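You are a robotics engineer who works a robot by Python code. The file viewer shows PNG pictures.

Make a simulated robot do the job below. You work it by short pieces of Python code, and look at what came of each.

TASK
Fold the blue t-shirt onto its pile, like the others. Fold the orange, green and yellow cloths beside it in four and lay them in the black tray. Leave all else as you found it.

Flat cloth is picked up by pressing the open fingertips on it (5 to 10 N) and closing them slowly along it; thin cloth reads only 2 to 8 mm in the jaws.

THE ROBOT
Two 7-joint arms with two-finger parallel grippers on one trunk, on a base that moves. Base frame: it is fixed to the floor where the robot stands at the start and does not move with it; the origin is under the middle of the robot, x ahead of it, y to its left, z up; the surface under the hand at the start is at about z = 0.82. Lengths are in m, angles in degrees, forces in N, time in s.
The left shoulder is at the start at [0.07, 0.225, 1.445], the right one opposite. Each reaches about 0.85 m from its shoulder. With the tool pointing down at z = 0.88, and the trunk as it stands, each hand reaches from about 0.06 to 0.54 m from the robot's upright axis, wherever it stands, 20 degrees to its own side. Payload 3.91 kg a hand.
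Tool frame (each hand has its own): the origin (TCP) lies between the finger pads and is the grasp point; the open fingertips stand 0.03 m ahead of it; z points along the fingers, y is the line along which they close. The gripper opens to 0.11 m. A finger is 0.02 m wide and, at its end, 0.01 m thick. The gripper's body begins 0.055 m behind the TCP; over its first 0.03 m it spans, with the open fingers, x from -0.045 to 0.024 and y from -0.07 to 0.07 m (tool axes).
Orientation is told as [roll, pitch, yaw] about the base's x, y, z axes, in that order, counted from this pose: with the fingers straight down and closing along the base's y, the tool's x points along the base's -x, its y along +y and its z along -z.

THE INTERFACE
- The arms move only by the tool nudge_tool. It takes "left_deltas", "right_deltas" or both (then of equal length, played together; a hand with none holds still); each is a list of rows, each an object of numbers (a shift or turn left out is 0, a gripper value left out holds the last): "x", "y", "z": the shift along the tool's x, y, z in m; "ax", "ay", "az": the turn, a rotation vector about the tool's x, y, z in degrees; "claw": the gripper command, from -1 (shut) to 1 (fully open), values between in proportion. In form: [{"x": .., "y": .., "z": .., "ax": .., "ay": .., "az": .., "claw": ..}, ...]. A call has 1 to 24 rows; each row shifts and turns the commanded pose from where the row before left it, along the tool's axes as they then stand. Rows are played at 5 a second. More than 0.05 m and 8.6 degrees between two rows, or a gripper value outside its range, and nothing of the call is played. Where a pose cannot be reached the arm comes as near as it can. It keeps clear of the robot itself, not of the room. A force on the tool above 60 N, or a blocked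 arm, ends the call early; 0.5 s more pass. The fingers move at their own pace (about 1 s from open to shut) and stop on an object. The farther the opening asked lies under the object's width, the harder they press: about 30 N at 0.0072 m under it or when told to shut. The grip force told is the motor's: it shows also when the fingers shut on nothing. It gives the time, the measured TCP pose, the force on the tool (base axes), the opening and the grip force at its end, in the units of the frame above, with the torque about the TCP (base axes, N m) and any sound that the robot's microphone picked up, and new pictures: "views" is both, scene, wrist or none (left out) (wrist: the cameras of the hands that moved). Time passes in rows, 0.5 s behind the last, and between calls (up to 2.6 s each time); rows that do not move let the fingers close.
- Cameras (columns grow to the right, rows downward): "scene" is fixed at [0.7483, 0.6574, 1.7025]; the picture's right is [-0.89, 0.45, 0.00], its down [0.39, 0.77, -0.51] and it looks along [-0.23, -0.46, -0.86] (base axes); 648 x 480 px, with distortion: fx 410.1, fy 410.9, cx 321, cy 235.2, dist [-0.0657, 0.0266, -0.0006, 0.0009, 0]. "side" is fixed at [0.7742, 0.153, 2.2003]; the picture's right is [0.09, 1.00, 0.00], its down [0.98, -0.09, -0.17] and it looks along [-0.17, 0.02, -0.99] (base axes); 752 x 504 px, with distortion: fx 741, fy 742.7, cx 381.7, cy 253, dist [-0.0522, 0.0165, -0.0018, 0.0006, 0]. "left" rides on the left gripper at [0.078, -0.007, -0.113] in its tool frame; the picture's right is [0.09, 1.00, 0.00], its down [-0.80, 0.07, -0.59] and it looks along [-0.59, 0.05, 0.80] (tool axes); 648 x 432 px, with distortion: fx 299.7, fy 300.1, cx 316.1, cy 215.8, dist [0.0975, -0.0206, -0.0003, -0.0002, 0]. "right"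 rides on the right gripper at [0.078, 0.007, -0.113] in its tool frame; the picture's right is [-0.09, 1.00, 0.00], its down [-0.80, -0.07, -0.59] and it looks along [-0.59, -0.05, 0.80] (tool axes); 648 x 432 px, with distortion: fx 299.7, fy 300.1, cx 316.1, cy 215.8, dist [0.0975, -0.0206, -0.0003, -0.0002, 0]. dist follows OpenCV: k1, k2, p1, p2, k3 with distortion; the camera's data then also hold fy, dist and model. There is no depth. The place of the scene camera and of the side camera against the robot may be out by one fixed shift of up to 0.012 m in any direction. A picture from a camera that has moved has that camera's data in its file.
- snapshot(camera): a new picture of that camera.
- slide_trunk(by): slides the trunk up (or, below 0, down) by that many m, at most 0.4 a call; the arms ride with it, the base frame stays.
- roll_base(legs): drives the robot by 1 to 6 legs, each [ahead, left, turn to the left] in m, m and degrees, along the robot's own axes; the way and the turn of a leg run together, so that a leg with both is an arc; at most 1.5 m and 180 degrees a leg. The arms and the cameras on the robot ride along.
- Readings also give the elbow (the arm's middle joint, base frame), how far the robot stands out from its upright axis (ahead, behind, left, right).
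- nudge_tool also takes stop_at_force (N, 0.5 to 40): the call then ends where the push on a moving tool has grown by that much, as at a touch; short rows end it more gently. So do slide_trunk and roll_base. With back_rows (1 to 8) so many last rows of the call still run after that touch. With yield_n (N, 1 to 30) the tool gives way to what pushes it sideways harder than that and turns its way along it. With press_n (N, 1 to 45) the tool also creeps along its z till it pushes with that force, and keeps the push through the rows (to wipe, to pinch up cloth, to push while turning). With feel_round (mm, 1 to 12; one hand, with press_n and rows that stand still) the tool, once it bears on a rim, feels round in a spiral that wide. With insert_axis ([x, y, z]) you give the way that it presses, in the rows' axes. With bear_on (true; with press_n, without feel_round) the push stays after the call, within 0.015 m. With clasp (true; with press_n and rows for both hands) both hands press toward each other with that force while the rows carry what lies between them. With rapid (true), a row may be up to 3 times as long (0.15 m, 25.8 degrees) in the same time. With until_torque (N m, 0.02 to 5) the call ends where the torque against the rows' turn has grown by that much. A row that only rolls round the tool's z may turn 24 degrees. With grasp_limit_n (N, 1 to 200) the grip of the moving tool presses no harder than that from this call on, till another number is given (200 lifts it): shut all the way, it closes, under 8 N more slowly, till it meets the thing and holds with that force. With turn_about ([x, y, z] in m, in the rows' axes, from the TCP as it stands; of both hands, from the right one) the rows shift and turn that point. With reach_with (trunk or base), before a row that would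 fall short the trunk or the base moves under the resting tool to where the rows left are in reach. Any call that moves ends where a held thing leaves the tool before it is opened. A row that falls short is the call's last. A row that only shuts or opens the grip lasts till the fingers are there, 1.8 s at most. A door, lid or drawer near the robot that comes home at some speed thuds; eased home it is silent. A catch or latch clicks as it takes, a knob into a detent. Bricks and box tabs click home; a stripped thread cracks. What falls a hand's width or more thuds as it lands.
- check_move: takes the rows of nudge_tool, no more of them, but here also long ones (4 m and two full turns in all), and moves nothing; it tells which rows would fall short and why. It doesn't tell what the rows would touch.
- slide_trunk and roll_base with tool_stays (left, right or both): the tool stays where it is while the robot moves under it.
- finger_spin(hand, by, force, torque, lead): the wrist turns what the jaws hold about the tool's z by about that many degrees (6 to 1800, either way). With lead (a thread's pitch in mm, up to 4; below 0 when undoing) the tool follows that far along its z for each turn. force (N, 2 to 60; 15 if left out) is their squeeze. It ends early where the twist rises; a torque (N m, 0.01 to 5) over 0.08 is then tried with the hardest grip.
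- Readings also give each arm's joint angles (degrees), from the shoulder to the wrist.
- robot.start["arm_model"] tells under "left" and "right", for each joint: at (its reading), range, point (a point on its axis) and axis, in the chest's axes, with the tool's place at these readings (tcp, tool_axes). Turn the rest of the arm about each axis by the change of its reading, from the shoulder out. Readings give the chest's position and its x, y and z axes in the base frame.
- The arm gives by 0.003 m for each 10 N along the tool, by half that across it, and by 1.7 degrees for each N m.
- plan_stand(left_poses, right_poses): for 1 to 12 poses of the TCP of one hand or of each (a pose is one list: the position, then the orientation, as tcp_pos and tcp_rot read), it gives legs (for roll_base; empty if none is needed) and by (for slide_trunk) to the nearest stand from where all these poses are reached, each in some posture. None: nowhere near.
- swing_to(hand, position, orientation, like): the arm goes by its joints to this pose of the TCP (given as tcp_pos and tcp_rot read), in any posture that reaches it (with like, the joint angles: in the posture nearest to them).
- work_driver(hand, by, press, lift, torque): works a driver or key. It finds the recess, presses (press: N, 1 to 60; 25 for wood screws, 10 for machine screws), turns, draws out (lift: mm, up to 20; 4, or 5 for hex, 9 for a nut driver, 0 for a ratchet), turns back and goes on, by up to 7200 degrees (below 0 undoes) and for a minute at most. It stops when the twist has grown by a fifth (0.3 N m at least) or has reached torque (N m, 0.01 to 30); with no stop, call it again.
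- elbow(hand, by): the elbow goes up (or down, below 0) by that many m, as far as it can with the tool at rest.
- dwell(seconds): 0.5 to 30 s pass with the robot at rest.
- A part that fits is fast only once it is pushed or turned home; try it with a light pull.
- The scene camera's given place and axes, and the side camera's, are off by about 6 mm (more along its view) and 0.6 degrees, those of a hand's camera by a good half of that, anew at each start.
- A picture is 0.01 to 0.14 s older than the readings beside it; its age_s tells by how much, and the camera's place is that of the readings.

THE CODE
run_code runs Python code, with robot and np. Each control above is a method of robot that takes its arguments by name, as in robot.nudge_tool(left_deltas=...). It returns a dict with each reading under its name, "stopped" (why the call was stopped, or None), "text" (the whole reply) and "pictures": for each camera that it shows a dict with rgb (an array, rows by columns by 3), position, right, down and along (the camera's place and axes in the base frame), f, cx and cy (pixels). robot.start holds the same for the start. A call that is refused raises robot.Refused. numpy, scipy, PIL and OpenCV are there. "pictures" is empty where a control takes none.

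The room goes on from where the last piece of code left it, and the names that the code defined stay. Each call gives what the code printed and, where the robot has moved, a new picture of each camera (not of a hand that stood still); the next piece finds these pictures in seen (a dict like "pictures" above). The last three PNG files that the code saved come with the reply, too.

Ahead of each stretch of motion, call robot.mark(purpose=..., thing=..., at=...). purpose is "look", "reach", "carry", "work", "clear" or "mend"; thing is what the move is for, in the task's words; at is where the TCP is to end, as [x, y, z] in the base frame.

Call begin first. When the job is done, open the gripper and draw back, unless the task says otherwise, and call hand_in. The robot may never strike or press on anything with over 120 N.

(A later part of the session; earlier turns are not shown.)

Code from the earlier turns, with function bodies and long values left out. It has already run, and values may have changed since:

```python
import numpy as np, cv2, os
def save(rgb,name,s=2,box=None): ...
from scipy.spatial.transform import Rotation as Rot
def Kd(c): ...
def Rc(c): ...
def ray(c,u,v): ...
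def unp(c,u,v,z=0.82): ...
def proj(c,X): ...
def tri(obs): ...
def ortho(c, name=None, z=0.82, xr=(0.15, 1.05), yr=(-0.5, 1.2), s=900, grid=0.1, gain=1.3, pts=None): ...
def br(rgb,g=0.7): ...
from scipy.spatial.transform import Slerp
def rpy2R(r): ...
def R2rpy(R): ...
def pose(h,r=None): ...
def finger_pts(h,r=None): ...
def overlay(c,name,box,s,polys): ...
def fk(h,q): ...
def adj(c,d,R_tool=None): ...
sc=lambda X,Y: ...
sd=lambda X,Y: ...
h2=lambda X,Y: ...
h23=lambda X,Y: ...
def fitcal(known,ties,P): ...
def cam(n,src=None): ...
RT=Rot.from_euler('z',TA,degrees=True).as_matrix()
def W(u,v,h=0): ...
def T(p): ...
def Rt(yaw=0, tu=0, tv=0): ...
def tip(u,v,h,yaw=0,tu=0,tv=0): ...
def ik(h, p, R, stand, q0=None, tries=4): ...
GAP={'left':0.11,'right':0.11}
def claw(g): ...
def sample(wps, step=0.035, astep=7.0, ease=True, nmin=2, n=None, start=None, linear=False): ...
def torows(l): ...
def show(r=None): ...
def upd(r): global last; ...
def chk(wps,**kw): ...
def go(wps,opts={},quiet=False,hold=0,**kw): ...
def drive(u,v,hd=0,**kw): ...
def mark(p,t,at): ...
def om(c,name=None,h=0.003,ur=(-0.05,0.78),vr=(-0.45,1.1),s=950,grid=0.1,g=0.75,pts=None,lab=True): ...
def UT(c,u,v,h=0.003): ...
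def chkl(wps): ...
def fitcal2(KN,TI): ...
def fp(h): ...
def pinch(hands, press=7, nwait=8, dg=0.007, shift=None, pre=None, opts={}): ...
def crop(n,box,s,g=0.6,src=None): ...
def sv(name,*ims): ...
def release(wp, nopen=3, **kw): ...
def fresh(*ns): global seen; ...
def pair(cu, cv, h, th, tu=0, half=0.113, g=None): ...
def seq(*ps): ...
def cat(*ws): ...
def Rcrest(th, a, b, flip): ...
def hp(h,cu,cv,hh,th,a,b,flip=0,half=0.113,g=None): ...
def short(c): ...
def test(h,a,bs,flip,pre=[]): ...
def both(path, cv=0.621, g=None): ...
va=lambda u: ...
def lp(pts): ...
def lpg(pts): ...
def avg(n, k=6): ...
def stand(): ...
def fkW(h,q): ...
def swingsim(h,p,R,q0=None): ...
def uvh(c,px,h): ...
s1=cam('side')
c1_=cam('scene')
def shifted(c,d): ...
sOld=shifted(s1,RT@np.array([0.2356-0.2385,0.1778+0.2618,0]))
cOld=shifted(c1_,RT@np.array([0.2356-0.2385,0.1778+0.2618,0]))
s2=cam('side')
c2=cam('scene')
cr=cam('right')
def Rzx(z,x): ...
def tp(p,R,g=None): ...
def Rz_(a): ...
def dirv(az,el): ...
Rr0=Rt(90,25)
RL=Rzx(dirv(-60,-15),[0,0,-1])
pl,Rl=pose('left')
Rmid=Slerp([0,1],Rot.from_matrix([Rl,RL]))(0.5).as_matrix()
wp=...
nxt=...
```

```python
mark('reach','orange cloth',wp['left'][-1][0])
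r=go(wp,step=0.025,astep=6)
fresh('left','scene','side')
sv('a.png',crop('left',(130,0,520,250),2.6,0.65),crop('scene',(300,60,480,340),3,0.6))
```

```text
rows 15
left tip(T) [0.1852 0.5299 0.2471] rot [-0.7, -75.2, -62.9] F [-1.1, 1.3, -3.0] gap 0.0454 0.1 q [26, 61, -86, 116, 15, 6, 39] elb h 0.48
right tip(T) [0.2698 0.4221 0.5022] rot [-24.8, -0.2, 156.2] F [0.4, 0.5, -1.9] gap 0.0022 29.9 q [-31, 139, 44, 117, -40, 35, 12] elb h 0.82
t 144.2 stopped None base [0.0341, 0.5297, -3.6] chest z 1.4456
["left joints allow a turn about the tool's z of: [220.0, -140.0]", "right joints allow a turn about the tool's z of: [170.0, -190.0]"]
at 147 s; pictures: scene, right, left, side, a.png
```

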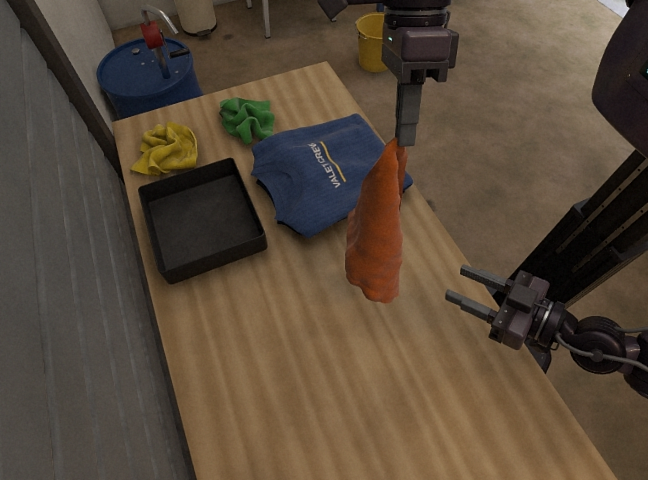

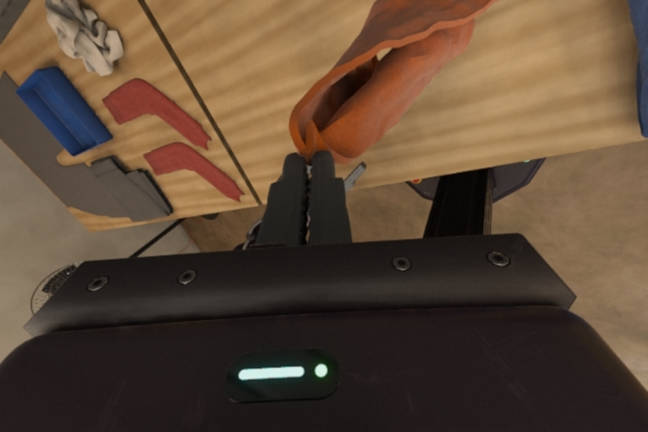

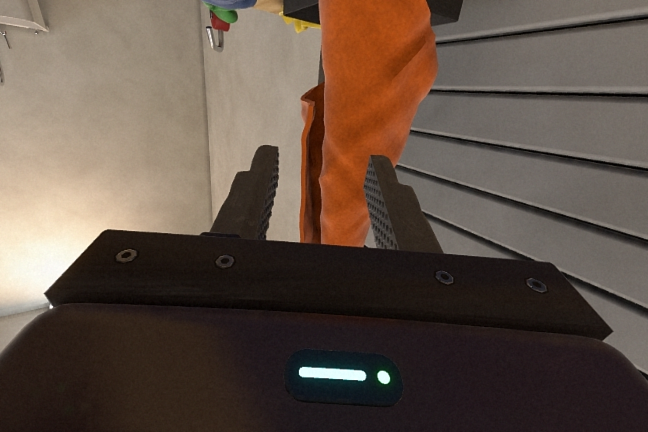

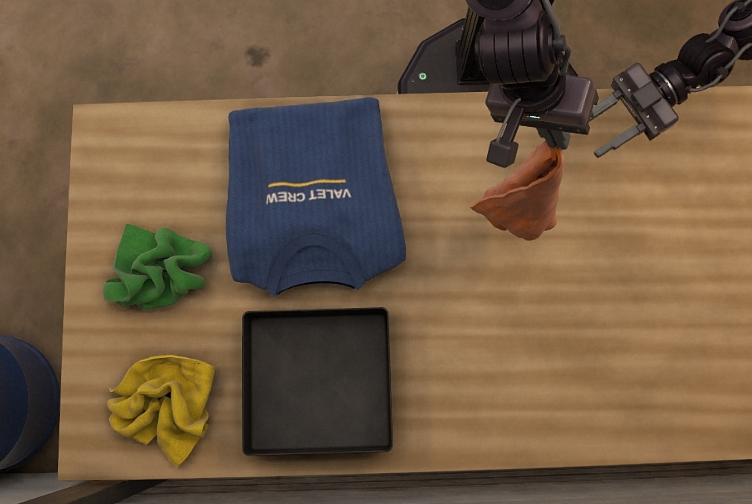

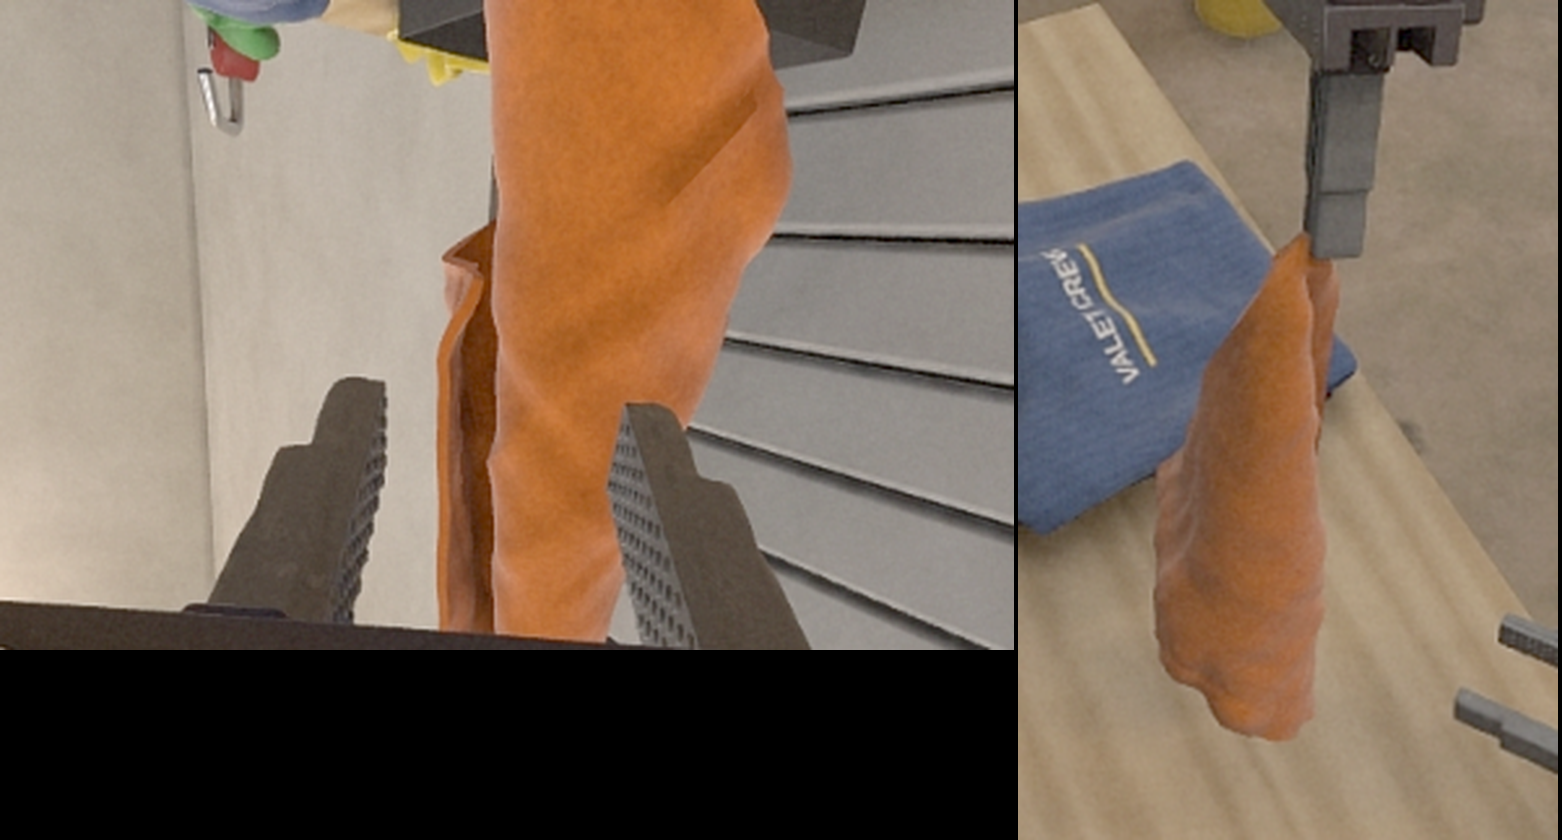

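```python
def moved(c,p0,p1,dyaw):
    # camera as it would stand if it had ridden with the hanging cloth from tip p0 to tip p1 (table coords)
    Rz=Rz_(dyaw);c=dict(c);c['position']=W(*p1)+Rz@(np.array(c['position'])-W(*p0))
    for k in('right','down','along'): c[k]=Rz@np.array(c[k])
    return c
p0=(0.2356,0.1778,0.5263);p1=(0.2698,0.4221,0.5022)
cM=moved(c2,p0,p1,70.3);sM=moved(sOld,p0,p1,70.3);s2M=moved(s2,p0,p1,70.3);cl=cam('left')
print(T(tri([(cM,343,155.5),(sM,107.3,186.3)])[0]),proj(cl,tri([(cM,343,155.5),(sM,107.3,186.3)])[0]))
X,e=tri([(cM,343,155.5),(sM,107.3,186.3),(cl,314.5,104)]);print('B',T(X).round(4),np.round(e,4))
def curve_tri(ca,pa,cb,pb):
    # for each pixel of curve a, the 3D point where its ray meets curve b's rays
    pb=np.array(pb,float);t=np.linspace(0,len(pb)-1,80);pbi=np.stack([np.interp(t,np.arange(len(pb)),pb[:,k]) for k in(0,1)],1)
    out=[]
    for p in pa:
        rs=[tri([(ca,*p),(cb,*q)]) for q in pbi];i=int(np.argmin([r[1][0] for r in rs]));out.append((T(rs[i][0]).round(4),round(rs[i][1][0],4)))
    return out
sp=lambda X,Y:(285+(X-664)/4.6-0.5,Y/4.6-0.5)
edge_s=[sp(972,300),sp(966,450),sp(960,560),sp(955,680),sp(933,717)]
for o in curve_tri(cl,[(310,112),(302,132),(301,170),(301,230)],cM,edge_s): print('edge',o)
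lobe_s=[sp(913,300),sp(915,500),sp(912,700),sp(910,765),sp(940,832)]
for o in curve_tri(cl,[(320,60),(320,112),(321,140),(319,180),(320,230)],cM,lobe_s): print('lobe',o)
print('tip',T(pose('left')[0]+0.03*pose('left')[1][:,2]),T(cl['position']))
avg('left',4);sv('a.png',crop('left',(270,60,370,250),5,0.7))
```

```text
[0.24085335 0.43489366 0.22454881] [[318.63672256 110.9037662 ]]
B [0.2413 0.4321 0.2202] [0.0019 0.0012 0.0028]
edge (array([0.2463, 0.4146, 0.2273]), 0.0015)
edge (array([0.2351, 0.4254, 0.2434]), 0.0029)
edge (array([0.2238, 0.4421, 0.2712]), 0.0)
edge (array([0.2328, 0.4345, 0.3316]), 0.0)
lobe (array([0.2305, 0.448 , 0.19  ]), 0.0003)
lobe (array([0.2245, 0.4629, 0.2237]), 0.0001)
lobe (array([0.228 , 0.4622, 0.2434]), 0.0001)
lobe (array([0.2319, 0.4589, 0.2758]), 0.0001)
lobe (array([0.2464, 0.4463, 0.3286]), 0.0001)
tip [0.1852284  0.52988135 0.2471372 ] [0.10094937 0.65889689 0.21234795]
at 149 s; pictures: a.png
```

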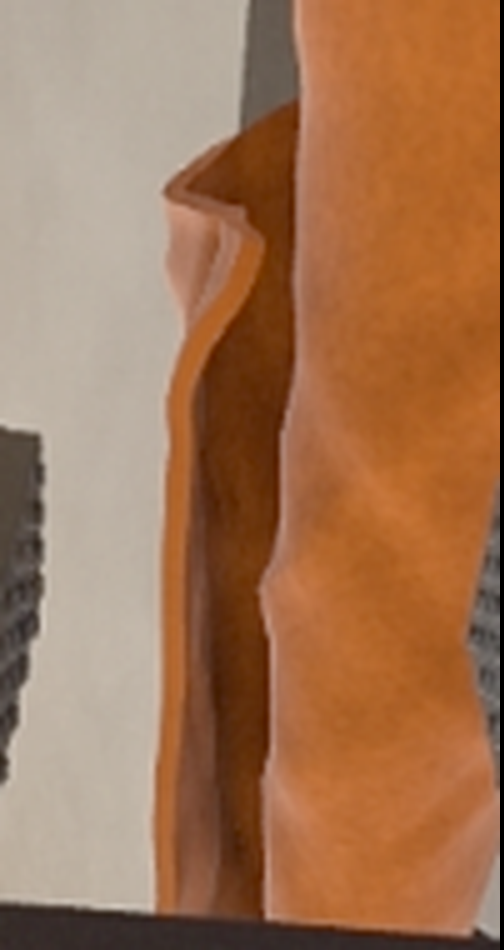

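```python
ims=[]
for i in range(5):
    fresh('left');ims.append(crop('left',(280,70,350,200),4.4,0.7))
sv('a.png',*ims)
cl=cam('left');pL,RLm=pose('left')
def intool(c,px,depth_pt,h='left'):
    p,R=pose(h);r=ray(c,*px);o=np.array(c['position']);t=((depth_pt-o)@R[:,2])/(r@R[:,2]);X=o+r*t
    return (R.T@(X-p)).round(4),T(X).round(4)
E=W(0.233,0.434,0.245)
for px in[(321,107.5),(312,123),(306,135),(305,150),(305,170)]: print(px,intool(cl,px,E))
Lb=W(0.228,0.461,0.245)
for px in[(329,107),(328,135),(325.5,150),(322.5,177)]: print('lobe',px,intool(cl,px,Lb))
```

```text
(321, 107.5) (array([-0.0009,  0.0019,  0.1339]), array([0.2373, 0.4437, 0.2215]))
(312, 123) (array([-0.0137, -0.0042,  0.1339]), array([0.2336, 0.4378, 0.2338]))
(306, 135) (array([-0.0241, -0.0085,  0.1339]), array([0.2313, 0.4334, 0.244 ]))
(305, 150) (array([-0.0375, -0.0084,  0.1339]), array([0.2331, 0.4304, 0.2569]))
(305, 170) (array([-0.0568, -0.0072,  0.1339]), array([0.2367, 0.4268, 0.2755]))
lobe (329, 107) (array([0.0075, 0.0065, 0.1089]), array([0.2281, 0.4687, 0.2197]))
lobe (328, 135) (array([-0.0127,  0.0081,  0.1089]), array([0.2321, 0.4651, 0.2393]))
lobe (325.5, 150) (array([-0.0248,  0.0075,  0.1089]), array([0.2331, 0.4621, 0.2509]))
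lobe (322.5, 177) (array([-0.0487,  0.0075,  0.1089]), array([0.2363, 0.4569, 0.274 ]))
at 149 s; pictures: a.png
```

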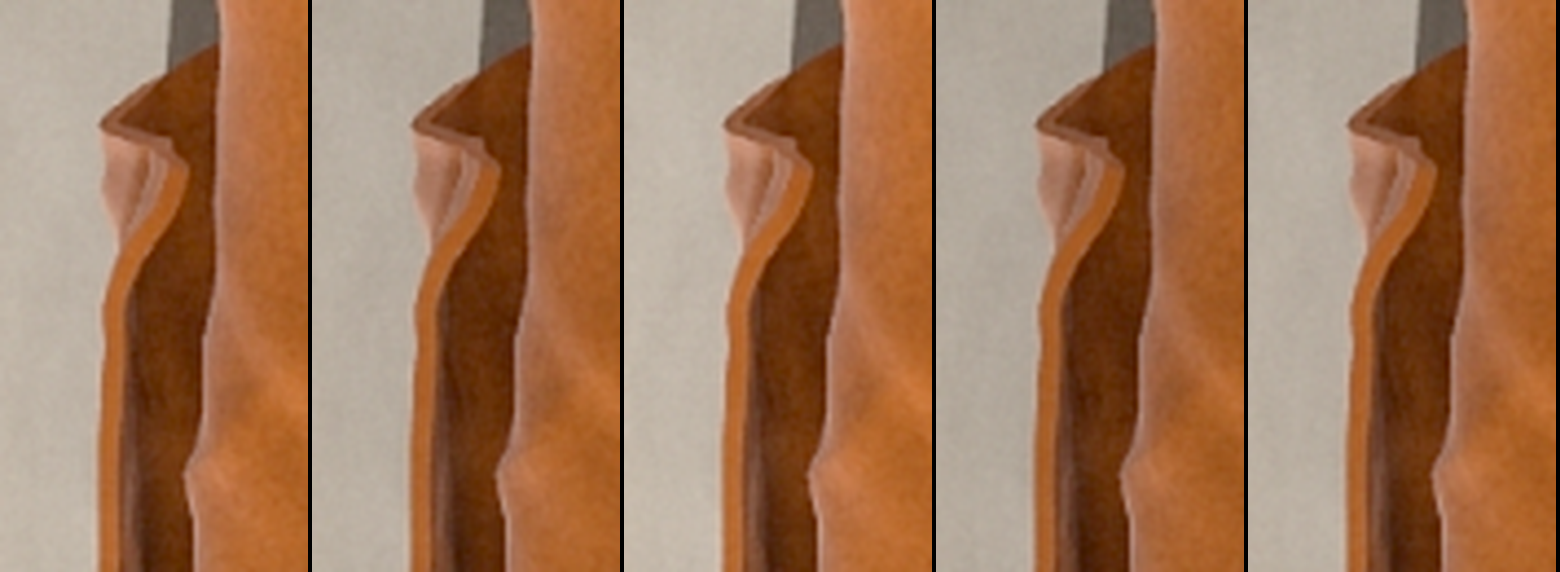

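```python
cl_prev=cl
def rel(h,d,g=None,base=None):
    p,R=base or pose(h);return (p+R@np.array(d,float),R,g)
base=(pL,RLm)
wp={'left':[rel('left',[-0.02,-0.016,0.035],0.034,base),rel('left',[-0.025,-0.019,0.072],0.034,base)]}
r=go(wp,step=0.02)
fresh('left');sv('a.png',crop('left',(220,20,440,250),4,0.7))
```

```text
rows 6
left tip(T) [0.2064 0.4555 0.2531] rot [0.3, -74.9, -63.9] F [-1.0, 0.8, -3.6] gap 0.0342 0.2 q [28, 48, -84, 112, 12, -4, 38] elb h 0.43
right tip(T) [0.27   0.4215 0.5024] rot [-24.9, -0.2, 156.2] F [0.2, 0.6, -1.9] gap 0.0022 29.9 q [-31, 139, 44, 117, -40, 35, 12] elb h 0.82
t 151.3 stopped None base [0.0341, 0.5297, -3.6] chest z 1.4456
["left joints allow a turn about the tool's z of: [230.0, -180.0]"]
at 152 s; pictures: scene, left, side, a.png
```

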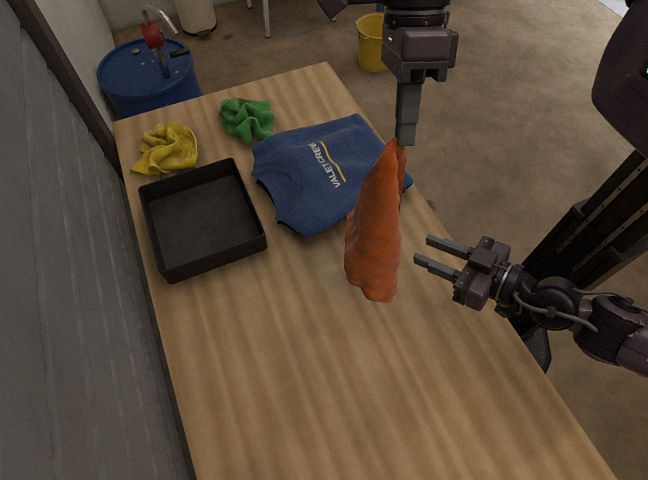

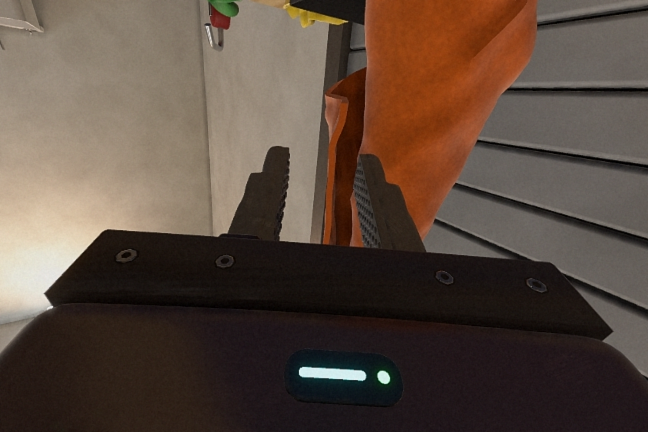

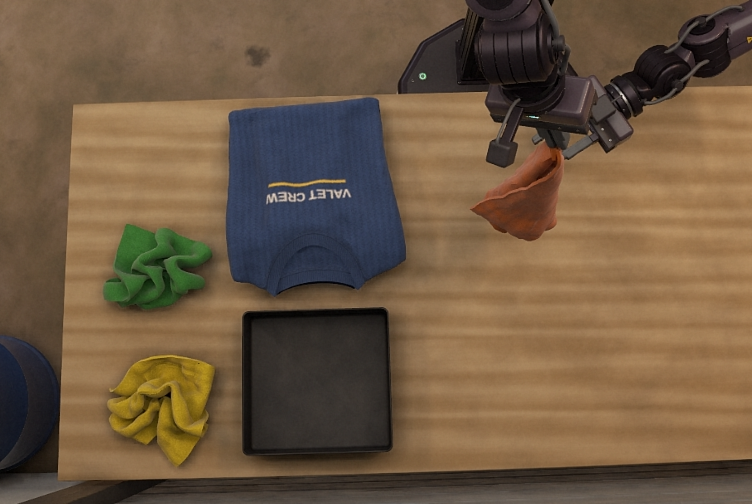

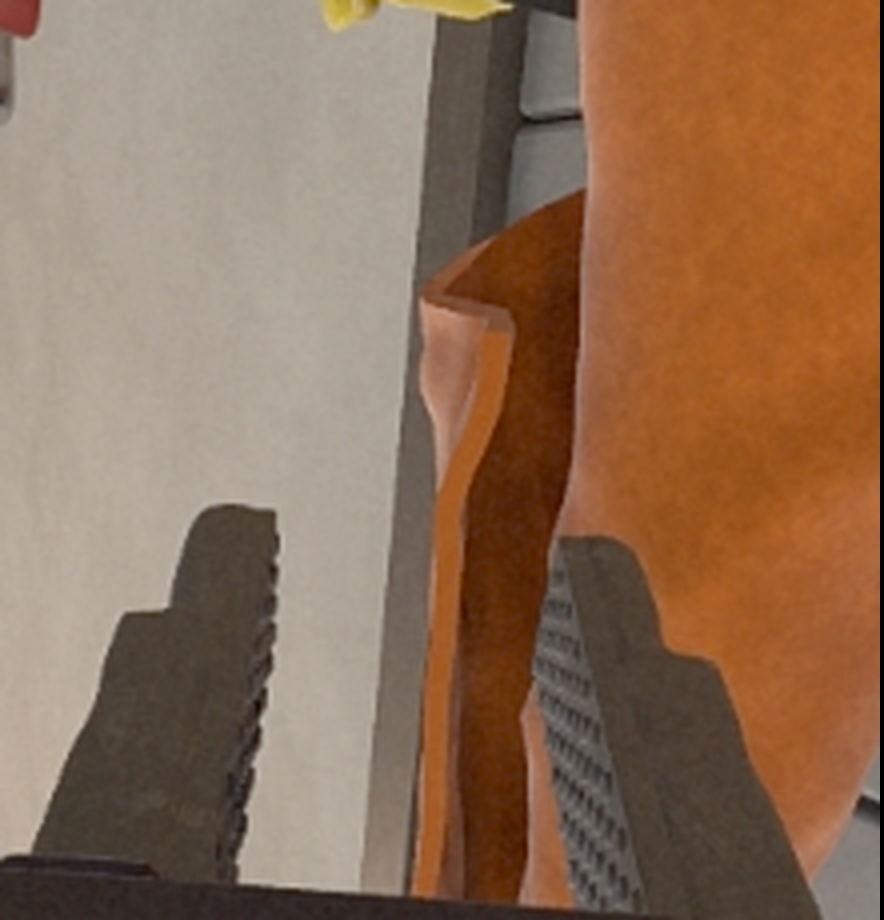

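```python
cl=cam('left');p,R=pose('left')
X,e=tri([(cl_prev,320,108.5),(cl,344.5,101.5)]);print(R.T@(X-p),T(X),e)
X,e=tri([(cl_prev,322.5,177),(cl,350,198)]);print('lobe bump',R.T@(X-p),T(X),e)
for px in[(344.5,101.5),(338,127),(332.5,143),(331,170),(328,220)]: print(px,intool(cl,px,E))
for px in[(365,90),(363,135),(358,155),(350,198)]: print('lobe',px,intool(cl,px,Lb))
print('finger',intool(cl,(359,154),p+0.03*R[:,2]),intool(cl,(288.5,147.5),p+0.03*R[:,2]))
```

```text
[-0.00094264  0.02242307  0.14687944] [0.28246139 0.36886857 0.22357844] [0.0022538364575578, 0.0022538364575578574]
lobe bump [-0.05201399  0.0297255   0.08639641] [0.2661338  0.41151374 0.28865228] [0.0009727979461223729, 0.000972797946122505]
(344.5, 101.5) (array([0.0245, 0.0118, 0.063 ]), array([0.2294, 0.4394, 0.2209]))
(338, 127) (array([0.0102, 0.0101, 0.063 ]), array([0.2298, 0.4354, 0.2347]))
(332.5, 143) (array([0.0002, 0.0081, 0.063 ]), array([0.2293, 0.4321, 0.2443]))
(331, 170) (array([-0.0179,  0.0093,  0.063 ]), array([0.2327, 0.4286, 0.2618]))
(328, 220) (array([-0.0582,  0.0119,  0.063 ]), array([0.2402, 0.4208, 0.3007]))
lobe (365, 90) (array([0.0372, 0.0176, 0.038 ]), array([0.2207, 0.4661, 0.2151]))
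lobe (363, 135) (array([0.0162, 0.0207, 0.038 ]), array([0.2261, 0.4629, 0.2354]))
lobe (358, 155) (array([0.0052, 0.0201, 0.038 ]), array([0.2269, 0.4601, 0.246 ]))
lobe (350, 198) (array([-0.022 ,  0.0201,  0.038 ]), array([0.2305, 0.4539, 0.2723]))
finger (array([0.0094, 0.0189, 0.03  ]), array([0.2216, 0.4671, 0.244 ])) (array([ 0.0098, -0.0163,  0.03  ]), array([0.191 , 0.4496, 0.2436]))
at 152 s; pictures: none, as the robot has not moved
```

```python
avg('left',3);avg('scene',4);avg('side',4);fresh('right')
cl=cam('left');c3=cam('scene');s3=cam('side')
def drawray(c,name_c,box,s,rays,g=0.65):
    im=crop(name_c,box,s,g).copy()
    for (cc,px,zs,col) in rays:
        p,R=pose('left');r=ray(cc,*px);o=np.array(cc['position'])
        for z in zs:
            t=((p-o)@R[:,2]+z)/(r@R[:,2]);uv=(proj(c,o+r*t)[0]+0.5-np.array(box[:2]))*s
            cv2.circle(im,tuple(int(x) for x in uv),3,col,-1);cv2.putText(im,'%d'%round(z*1000),(int(uv[0])+3,int(uv[1])-3),0,0.4,col,1)
    return im
rays=[(cl,(344.5,101.5),[0.03,0.06,0.09,0.12,0.15],(0,255,255)),(cl,(358,155),[0.03,0.06,0.09],(255,255,255)),(cl,(328,220),[0.03,0.06,0.09],(0,255,0))]
sv('a.png',drawray(c3,'scene',(330,130,470,310),5,rays),drawray(s3,'side',(460,110,610,250),5.5,rays))
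sv('b.png',crop('left',(220,20,440,250),3,0.7),crop('right',(270,0,520,220),3,0.7))
```

```text
at 152 s; pictures: a.png, b.png
```

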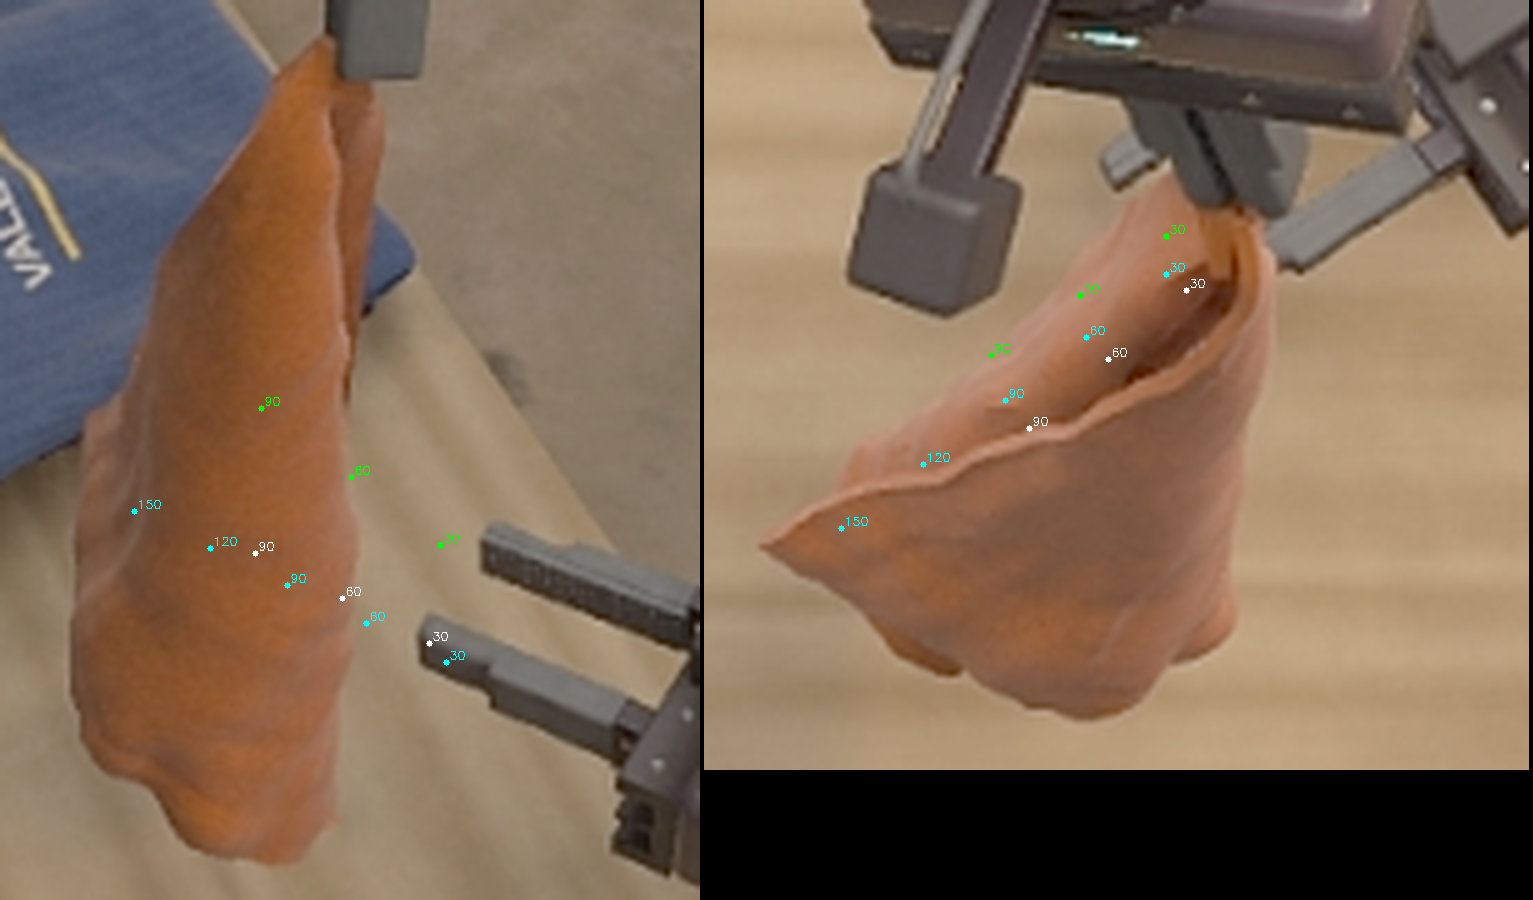

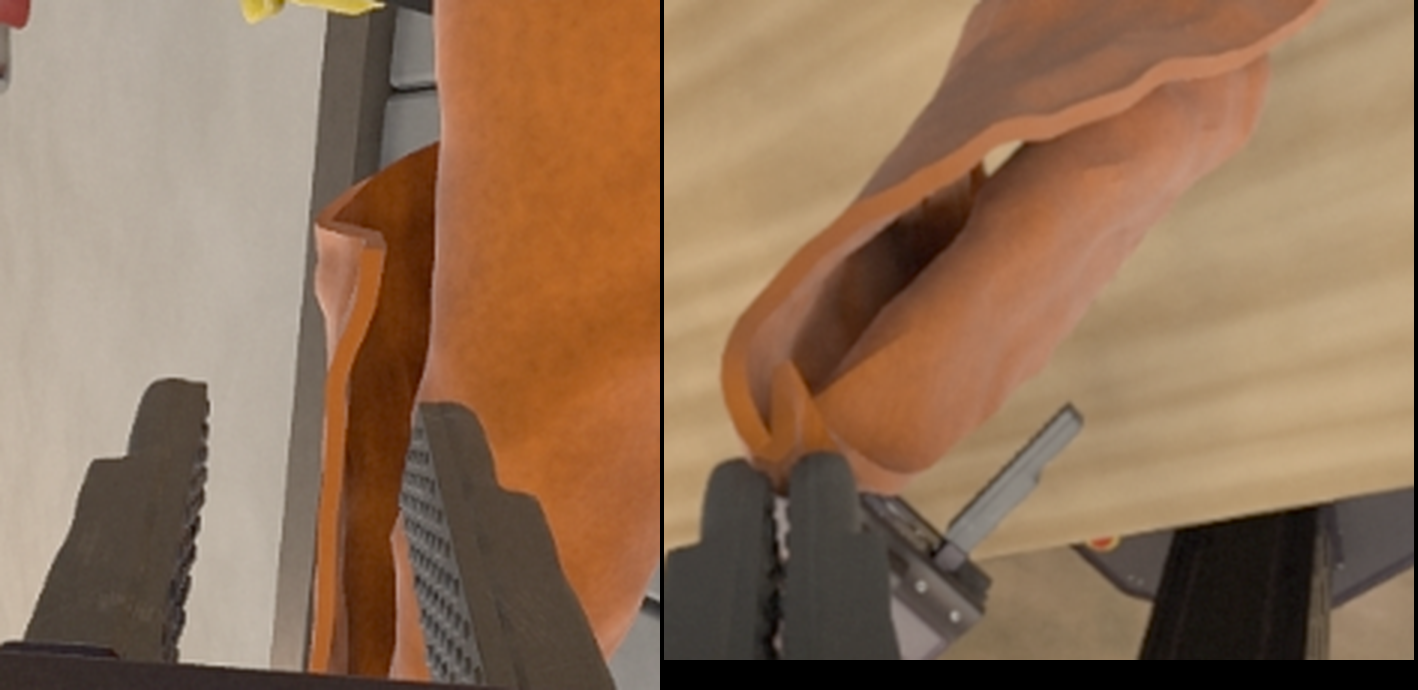

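```python
base=pose('left');cl_prev=cam('left')
wp={'left':[rel('left',[-0.002,-0.003,0.025],0.034,base),rel('left',[-0.002,-0.003,0.082],0.034,base)]}
r=go(wp,step=0.012)
fresh('left','right','scene');sv('a.png',crop('left',(220,20,440,250),3,0.7),crop('right',(270,0,520,220),3,0.7))
sv('b.png',crop('scene',(330,130,470,310),5))
```

```text
rows 9
left tip(T) [0.2443 0.3847 0.2343] rot [0.4, -74.9, -63.9] F [-0.3, 2.1, -2.9] gap 0.0342 0.1 q [31, 32, -84, 99, 10, -6, 38] elb h 0.4
right tip(T) [0.2701 0.4209 0.5023] rot [-24.9, -0.2, 156.2] F [0.3, 0.2, -2.2] gap 0.0022 29.7 q [-31, 138, 44, 117, -40, 35, 12] elb h 0.82
t 154.0 stopped None base [0.0341, 0.5297, -3.6] chest z 1.4462
["left joints allow a turn about the tool's z of: [250.0, -180.0]"]
at 155 s; pictures: scene, left, side, a.png, b.png
```

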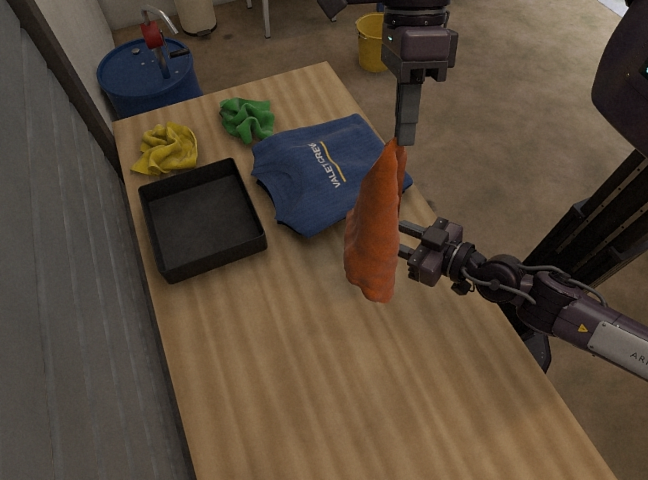

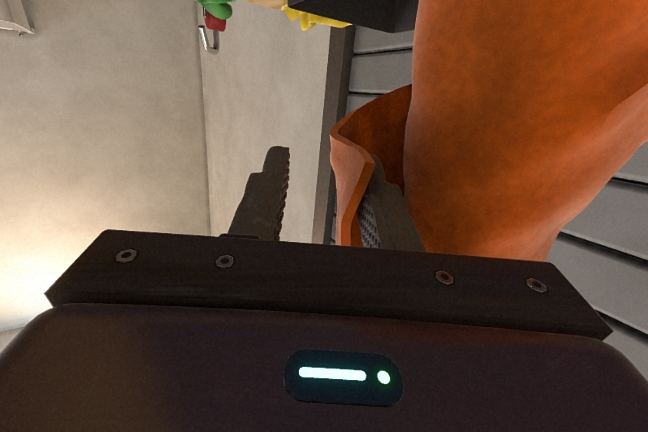

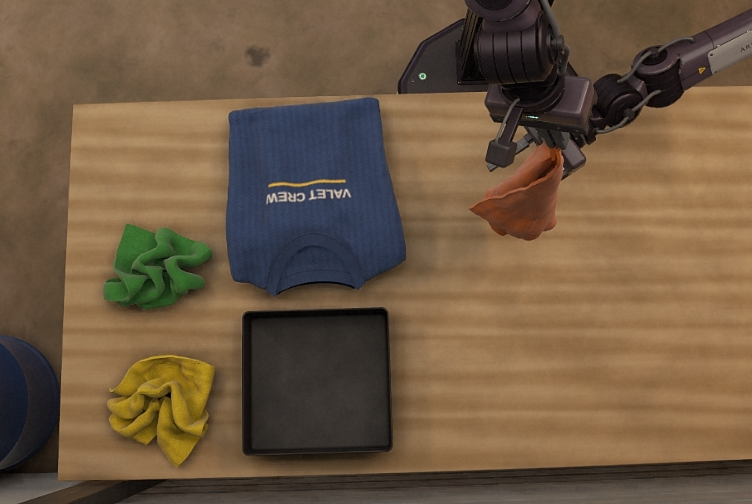

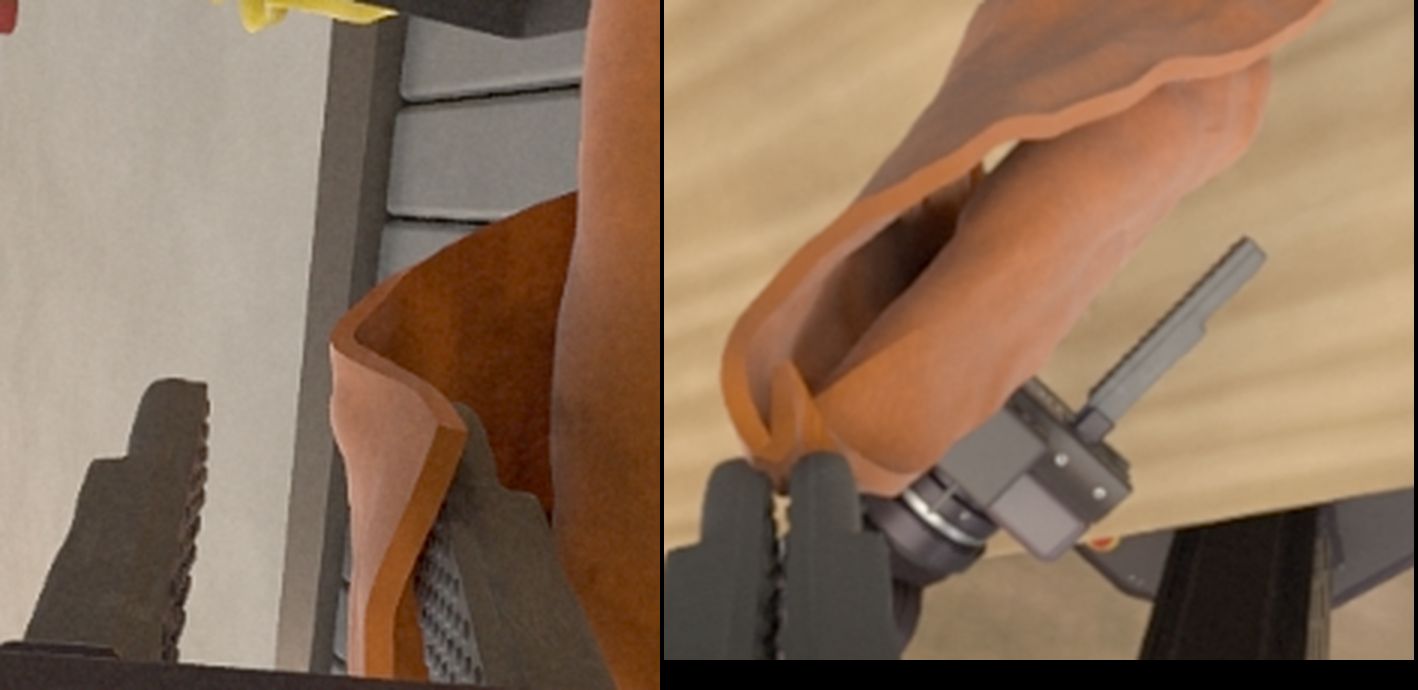

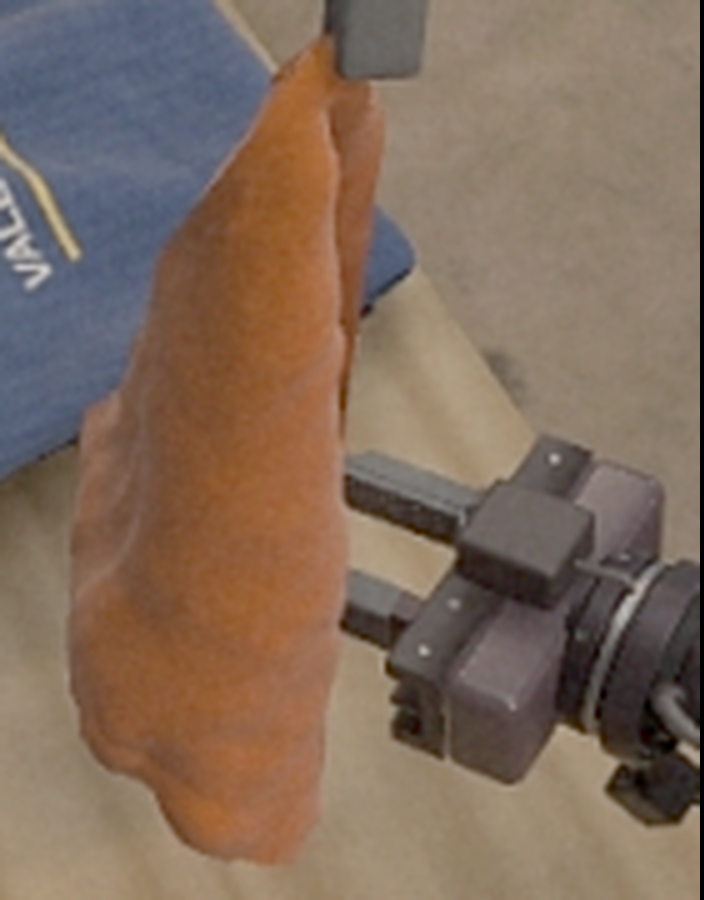

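```python
r=upd(robot.nudge_tool(left_deltas=[dict(y=0.006,claw=claw(0.018)),dict(y=0.005,claw=-1.0),dict(claw=-1.0),dict(claw=-1.0)]));GAP['left']=0.0;show()
fresh('left');sv('a.png',crop('left',(220,20,440,250),3,0.7))
pl=T(pose('left')[0]+0.03*pose('left')[1][:,2]);pr=T(pose('right')[0]+0.03*pose('right')[1][:,2]);print(np.linalg.norm(pl-pr))
```

```text
left tip(T) [0.2538 0.3903 0.2342] rot [0.2, -74.8, -63.7] F [-1.4, 0.3, -3.4] gap 0.0031 30.4 q [32, 32, -83, 98, 9, -5, 40] elb h 0.4
right tip(T) [0.2701 0.4211 0.5023] rot [-24.9, -0.2, 156.2] F [0.2, 0.3, -2.0] gap 0.0022 29.7 q [-31, 138, 44, 117, -40, 35, 12] elb h 0.82
t 155.5 stopped None base [0.0341, 0.5297, -3.6] chest z 1.4462
0.2703145121371275
at 157 s; pictures: scene, left, side, a.png
```

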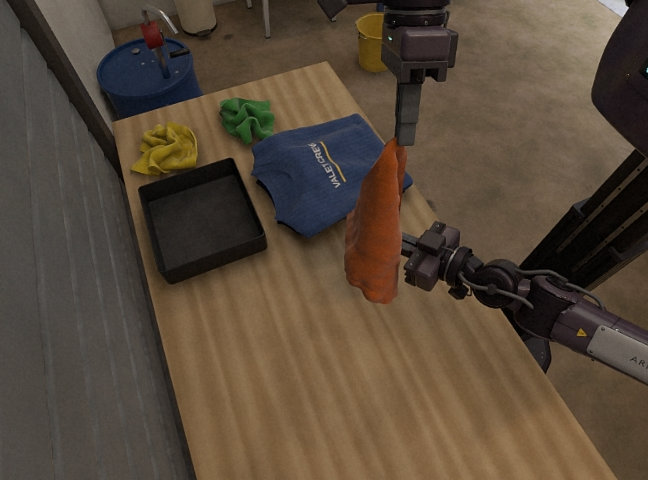

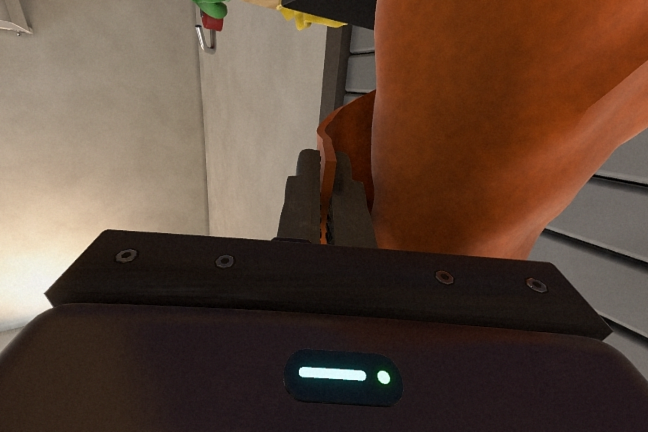

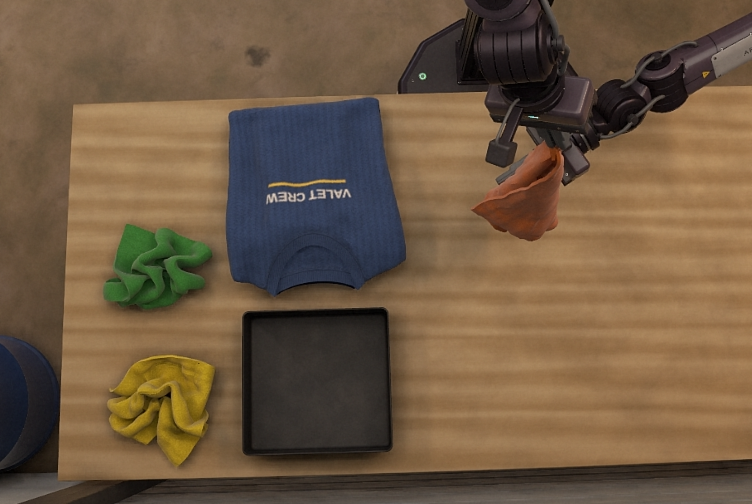

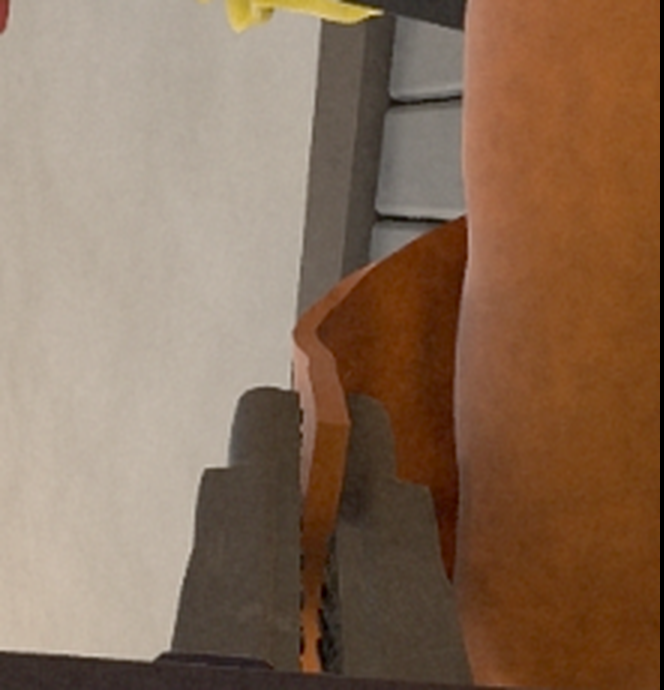

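```python
def ed(u,h,t,vc=0.505,half=0.131,g=None,tl=None): 
    return {'left':(*tip(u,vc+half,h,-90,t if tl is None else tl),g),'right':(*tip(u,vc-half,h,90,t),g)}
def slerpR(A,B,s): return Slerp([0,1],Rot.from_matrix([A,B]))(s).as_matrix()
RLa=pose('left')[1];RRa=pose('right')[1]
def spread(t,uf=0.37,hf=0.34):
    RLb=Rt(-90,t);RRb=Rt(90,t)
    return {'left':[tp((0.235,0.46,0.25),slerpR(RLa,RLb,0.15)),tp((0.27,0.56,0.30),slerpR(RLa,RLb,0.5)),tp((uf,0.636,hf),RLb)],
            'right':[tp((0.28,0.41,0.485),slerpR(RRa,RRb,0.15)),tp((0.31,0.385,0.44),slerpR(RRa,RRb,0.5)),tp((uf,0.374,hf),RRb)]}
for t in(10,20,30):
    w=spread(t);print(t);c=chk(w)
    c=chkl(cat(w,seq(ed(0.39,0.29,t),ed(0.22,0.16,10),ed(0.17,0.15,10),ed(0.27,0.08,0),ed(0.35,0.012,-10))))
```

```text
10
rows 13 right hand would fall short: row 11, 12, 13 (row 11: joint 1, 2 at its end (1 is at the shoulder); short by 0.007 m and 2.0 degrees; another posture of the arm reaches the last pose; with reach_with the robot looks for a place from which the rows are in reach)
left hand would fall short: row 8 (row 8: joint 3 at its end (1 is at the shoulder); short by 0.021 m and 2.0 degrees; the last pose is in reach with the trunk moved by -0.1 m; with reach_with the robot looks for a place from which the rows are in reach)
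right hand would fall short: row 3, 4, 5, 6, 7, 8 (row 3: joint 1, 2 at its end (1 is at the shoulder); short by 0.034 m and 10.0 degrees; another posture of the arm reaches the last pose; with reach_with the robot looks for a place from which the rows are in reach)
20
rows 13 right hand would fall short: row 13 (row 13: joint 1, 2 at its end (1 is at the shoulder); short by 0.01 m and 3.0 degrees; another posture of the arm reaches the last pose; with reach_with the robot looks for a place from which the rows are in reach)
left hand would fall short: row 8 (row 8: joint 3 at its end (1 is at the shoulder); short by 0.021 m and 2.0 degrees; the last pose is in reach with the trunk moved by -0.1 m; with reach_with the robot looks for a place from which the rows are in reach)
right hand would fall short: row 3, 4, 5, 6, 7, 8 (row 3: joint 1, 2 at its end (1 is at the shoulder); short by 0.01 m and 3.0 degrees; another posture of the arm reaches the last pose; with reach_with the robot looks for a place from which the rows are in reach)
30
rows 13 every row is in reach
left hand would fall short: row 8 (row 8: joint 3 at its end (1 is at the shoulder); short by 0.021 m and 2.0 degrees; the last pose is in reach with the trunk moved by -0.1 m; with reach_with the robot looks for a place from which the rows are in reach)
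right hand would fall short: row 4, 5, 6, 7, 8 (row 4: joint 1, 2 at its end (1 is at the shoulder); short by 0.046 m and 0.0 degrees; another posture of the arm reaches the last pose; with reach_with the robot looks for a place from which the rows are in reach)
at 158 s; pictures: scene, side
```

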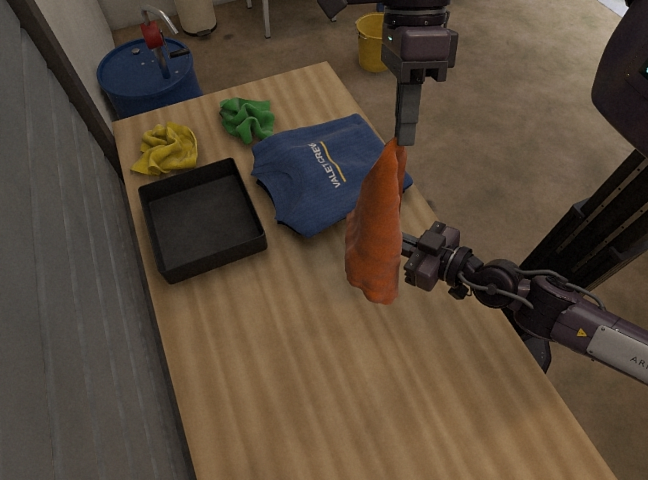

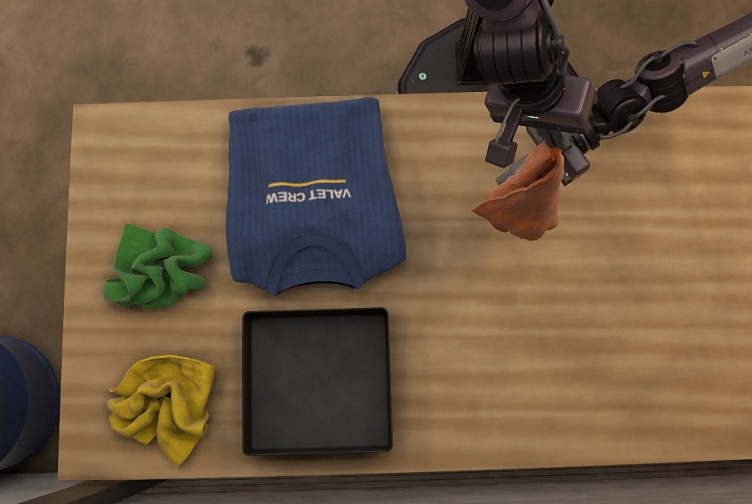

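```python
def chk1(h,w):
    p,R=pose(h);return short(robot.check_move(**{h+'_deltas':torows([(p,R,GAP[h])]+[(x[0],x[1],GAP[h]) for x in w])}))
tail=seq(ed(0.39,0.32,20),ed(0.22,0.16,10),ed(0.17,0.15,10),ed(0.27,0.08,0),ed(0.33,0.012,0))['right']
for (u,v,h,t) in[(0.24,0.2,0.40,30),(0.24,0.25,0.40,35),(0.2,0.25,0.38,30),(0.2,0.3,0.36,35),(0.18,0.37,0.33,35),(0.15,0.37,0.3,20),(0.24,0.15,0.38,20),(0.2,0.22,0.37,10),(0.3,0.374,0.34,45),(0.37,0.374,0.33,60)]:
    w=[tp((u,v,h),Rt(90,t))]+tail
    print((u,v,h,t),chk1('right',w))
```

```text
(0.24, 0.2, 0.4, 30) right hand would fall short: row 2, 3, 4, 5, 6 (row 2: joint 1, 2 at its end (1 is at the shoulder); short by 0.026 m and 1.0 degrees; anoth
(0.24, 0.25, 0.4, 35) right hand would fall short: row 2, 3, 4, 5, 6 (row 2: joint 1, 2 at its end (1 is at the shoulder); short by 0.026 m and 2.0 degrees; anoth
(0.2, 0.25, 0.38, 30) right hand would fall short: row 1, 2, 3, 4, 5, 6 (row 1: joint 4 at its end (1 is at the shoulder); short by 0.023 m and 7.0 degrees; anoth
(0.2, 0.3, 0.36, 35) right hand would fall short: row 1, 2, 3, 4, 5, 6 (row 1: joint 4 at its end (1 is at the shoulder); short by 0.053 m and 19.0 degrees; anot
(0.18, 0.37, 0.33, 35) right hand would fall short: row 1, 2, 3, 4, 5, 6 (row 1: joint 1, 4 at its end (1 is at the shoulder); short by 0.055 m and 19.0 degrees; a
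(0.15, 0.37, 0.3, 20) right hand would fall short: row 2, 3, 4, 5, 6 (row 2: joint 1, 2 at its end (1 is at the shoulder); short by 0.059 m and 0.0 degrees; anoth
(0.24, 0.15, 0.38, 20) right hand would fall short: row 2, 3, 4, 5, 6 (row 2: joint 1, 2 at its end (1 is at the shoulder); short by 0.029 m and 0.0 degrees; anoth
(0.2, 0.22, 0.37, 10) right hand would fall short: row 2, 3, 4, 5, 6 (row 2: joint 1, 2 at its end (1 is at the shoulder); short by 0.032 m and 1.0 degrees; anoth
(0.3, 0.374, 0.34, 45) right hand would fall short: row 2, 3, 4, 5, 6 (row 2: joint 1, 2 at its end (1 is at the shoulder); short by 0.033 m and 8.0 degrees; anoth
(0.37, 0.374, 0.33, 60) right hand would fall short: row 1, 2, 3, 4, 5, 6 (row 1: joint 1, 2 at its end (1 is at the shoulder); short by 0.008 m and 3.0 degrees; an
at 158 s; pictures: scene, side
```

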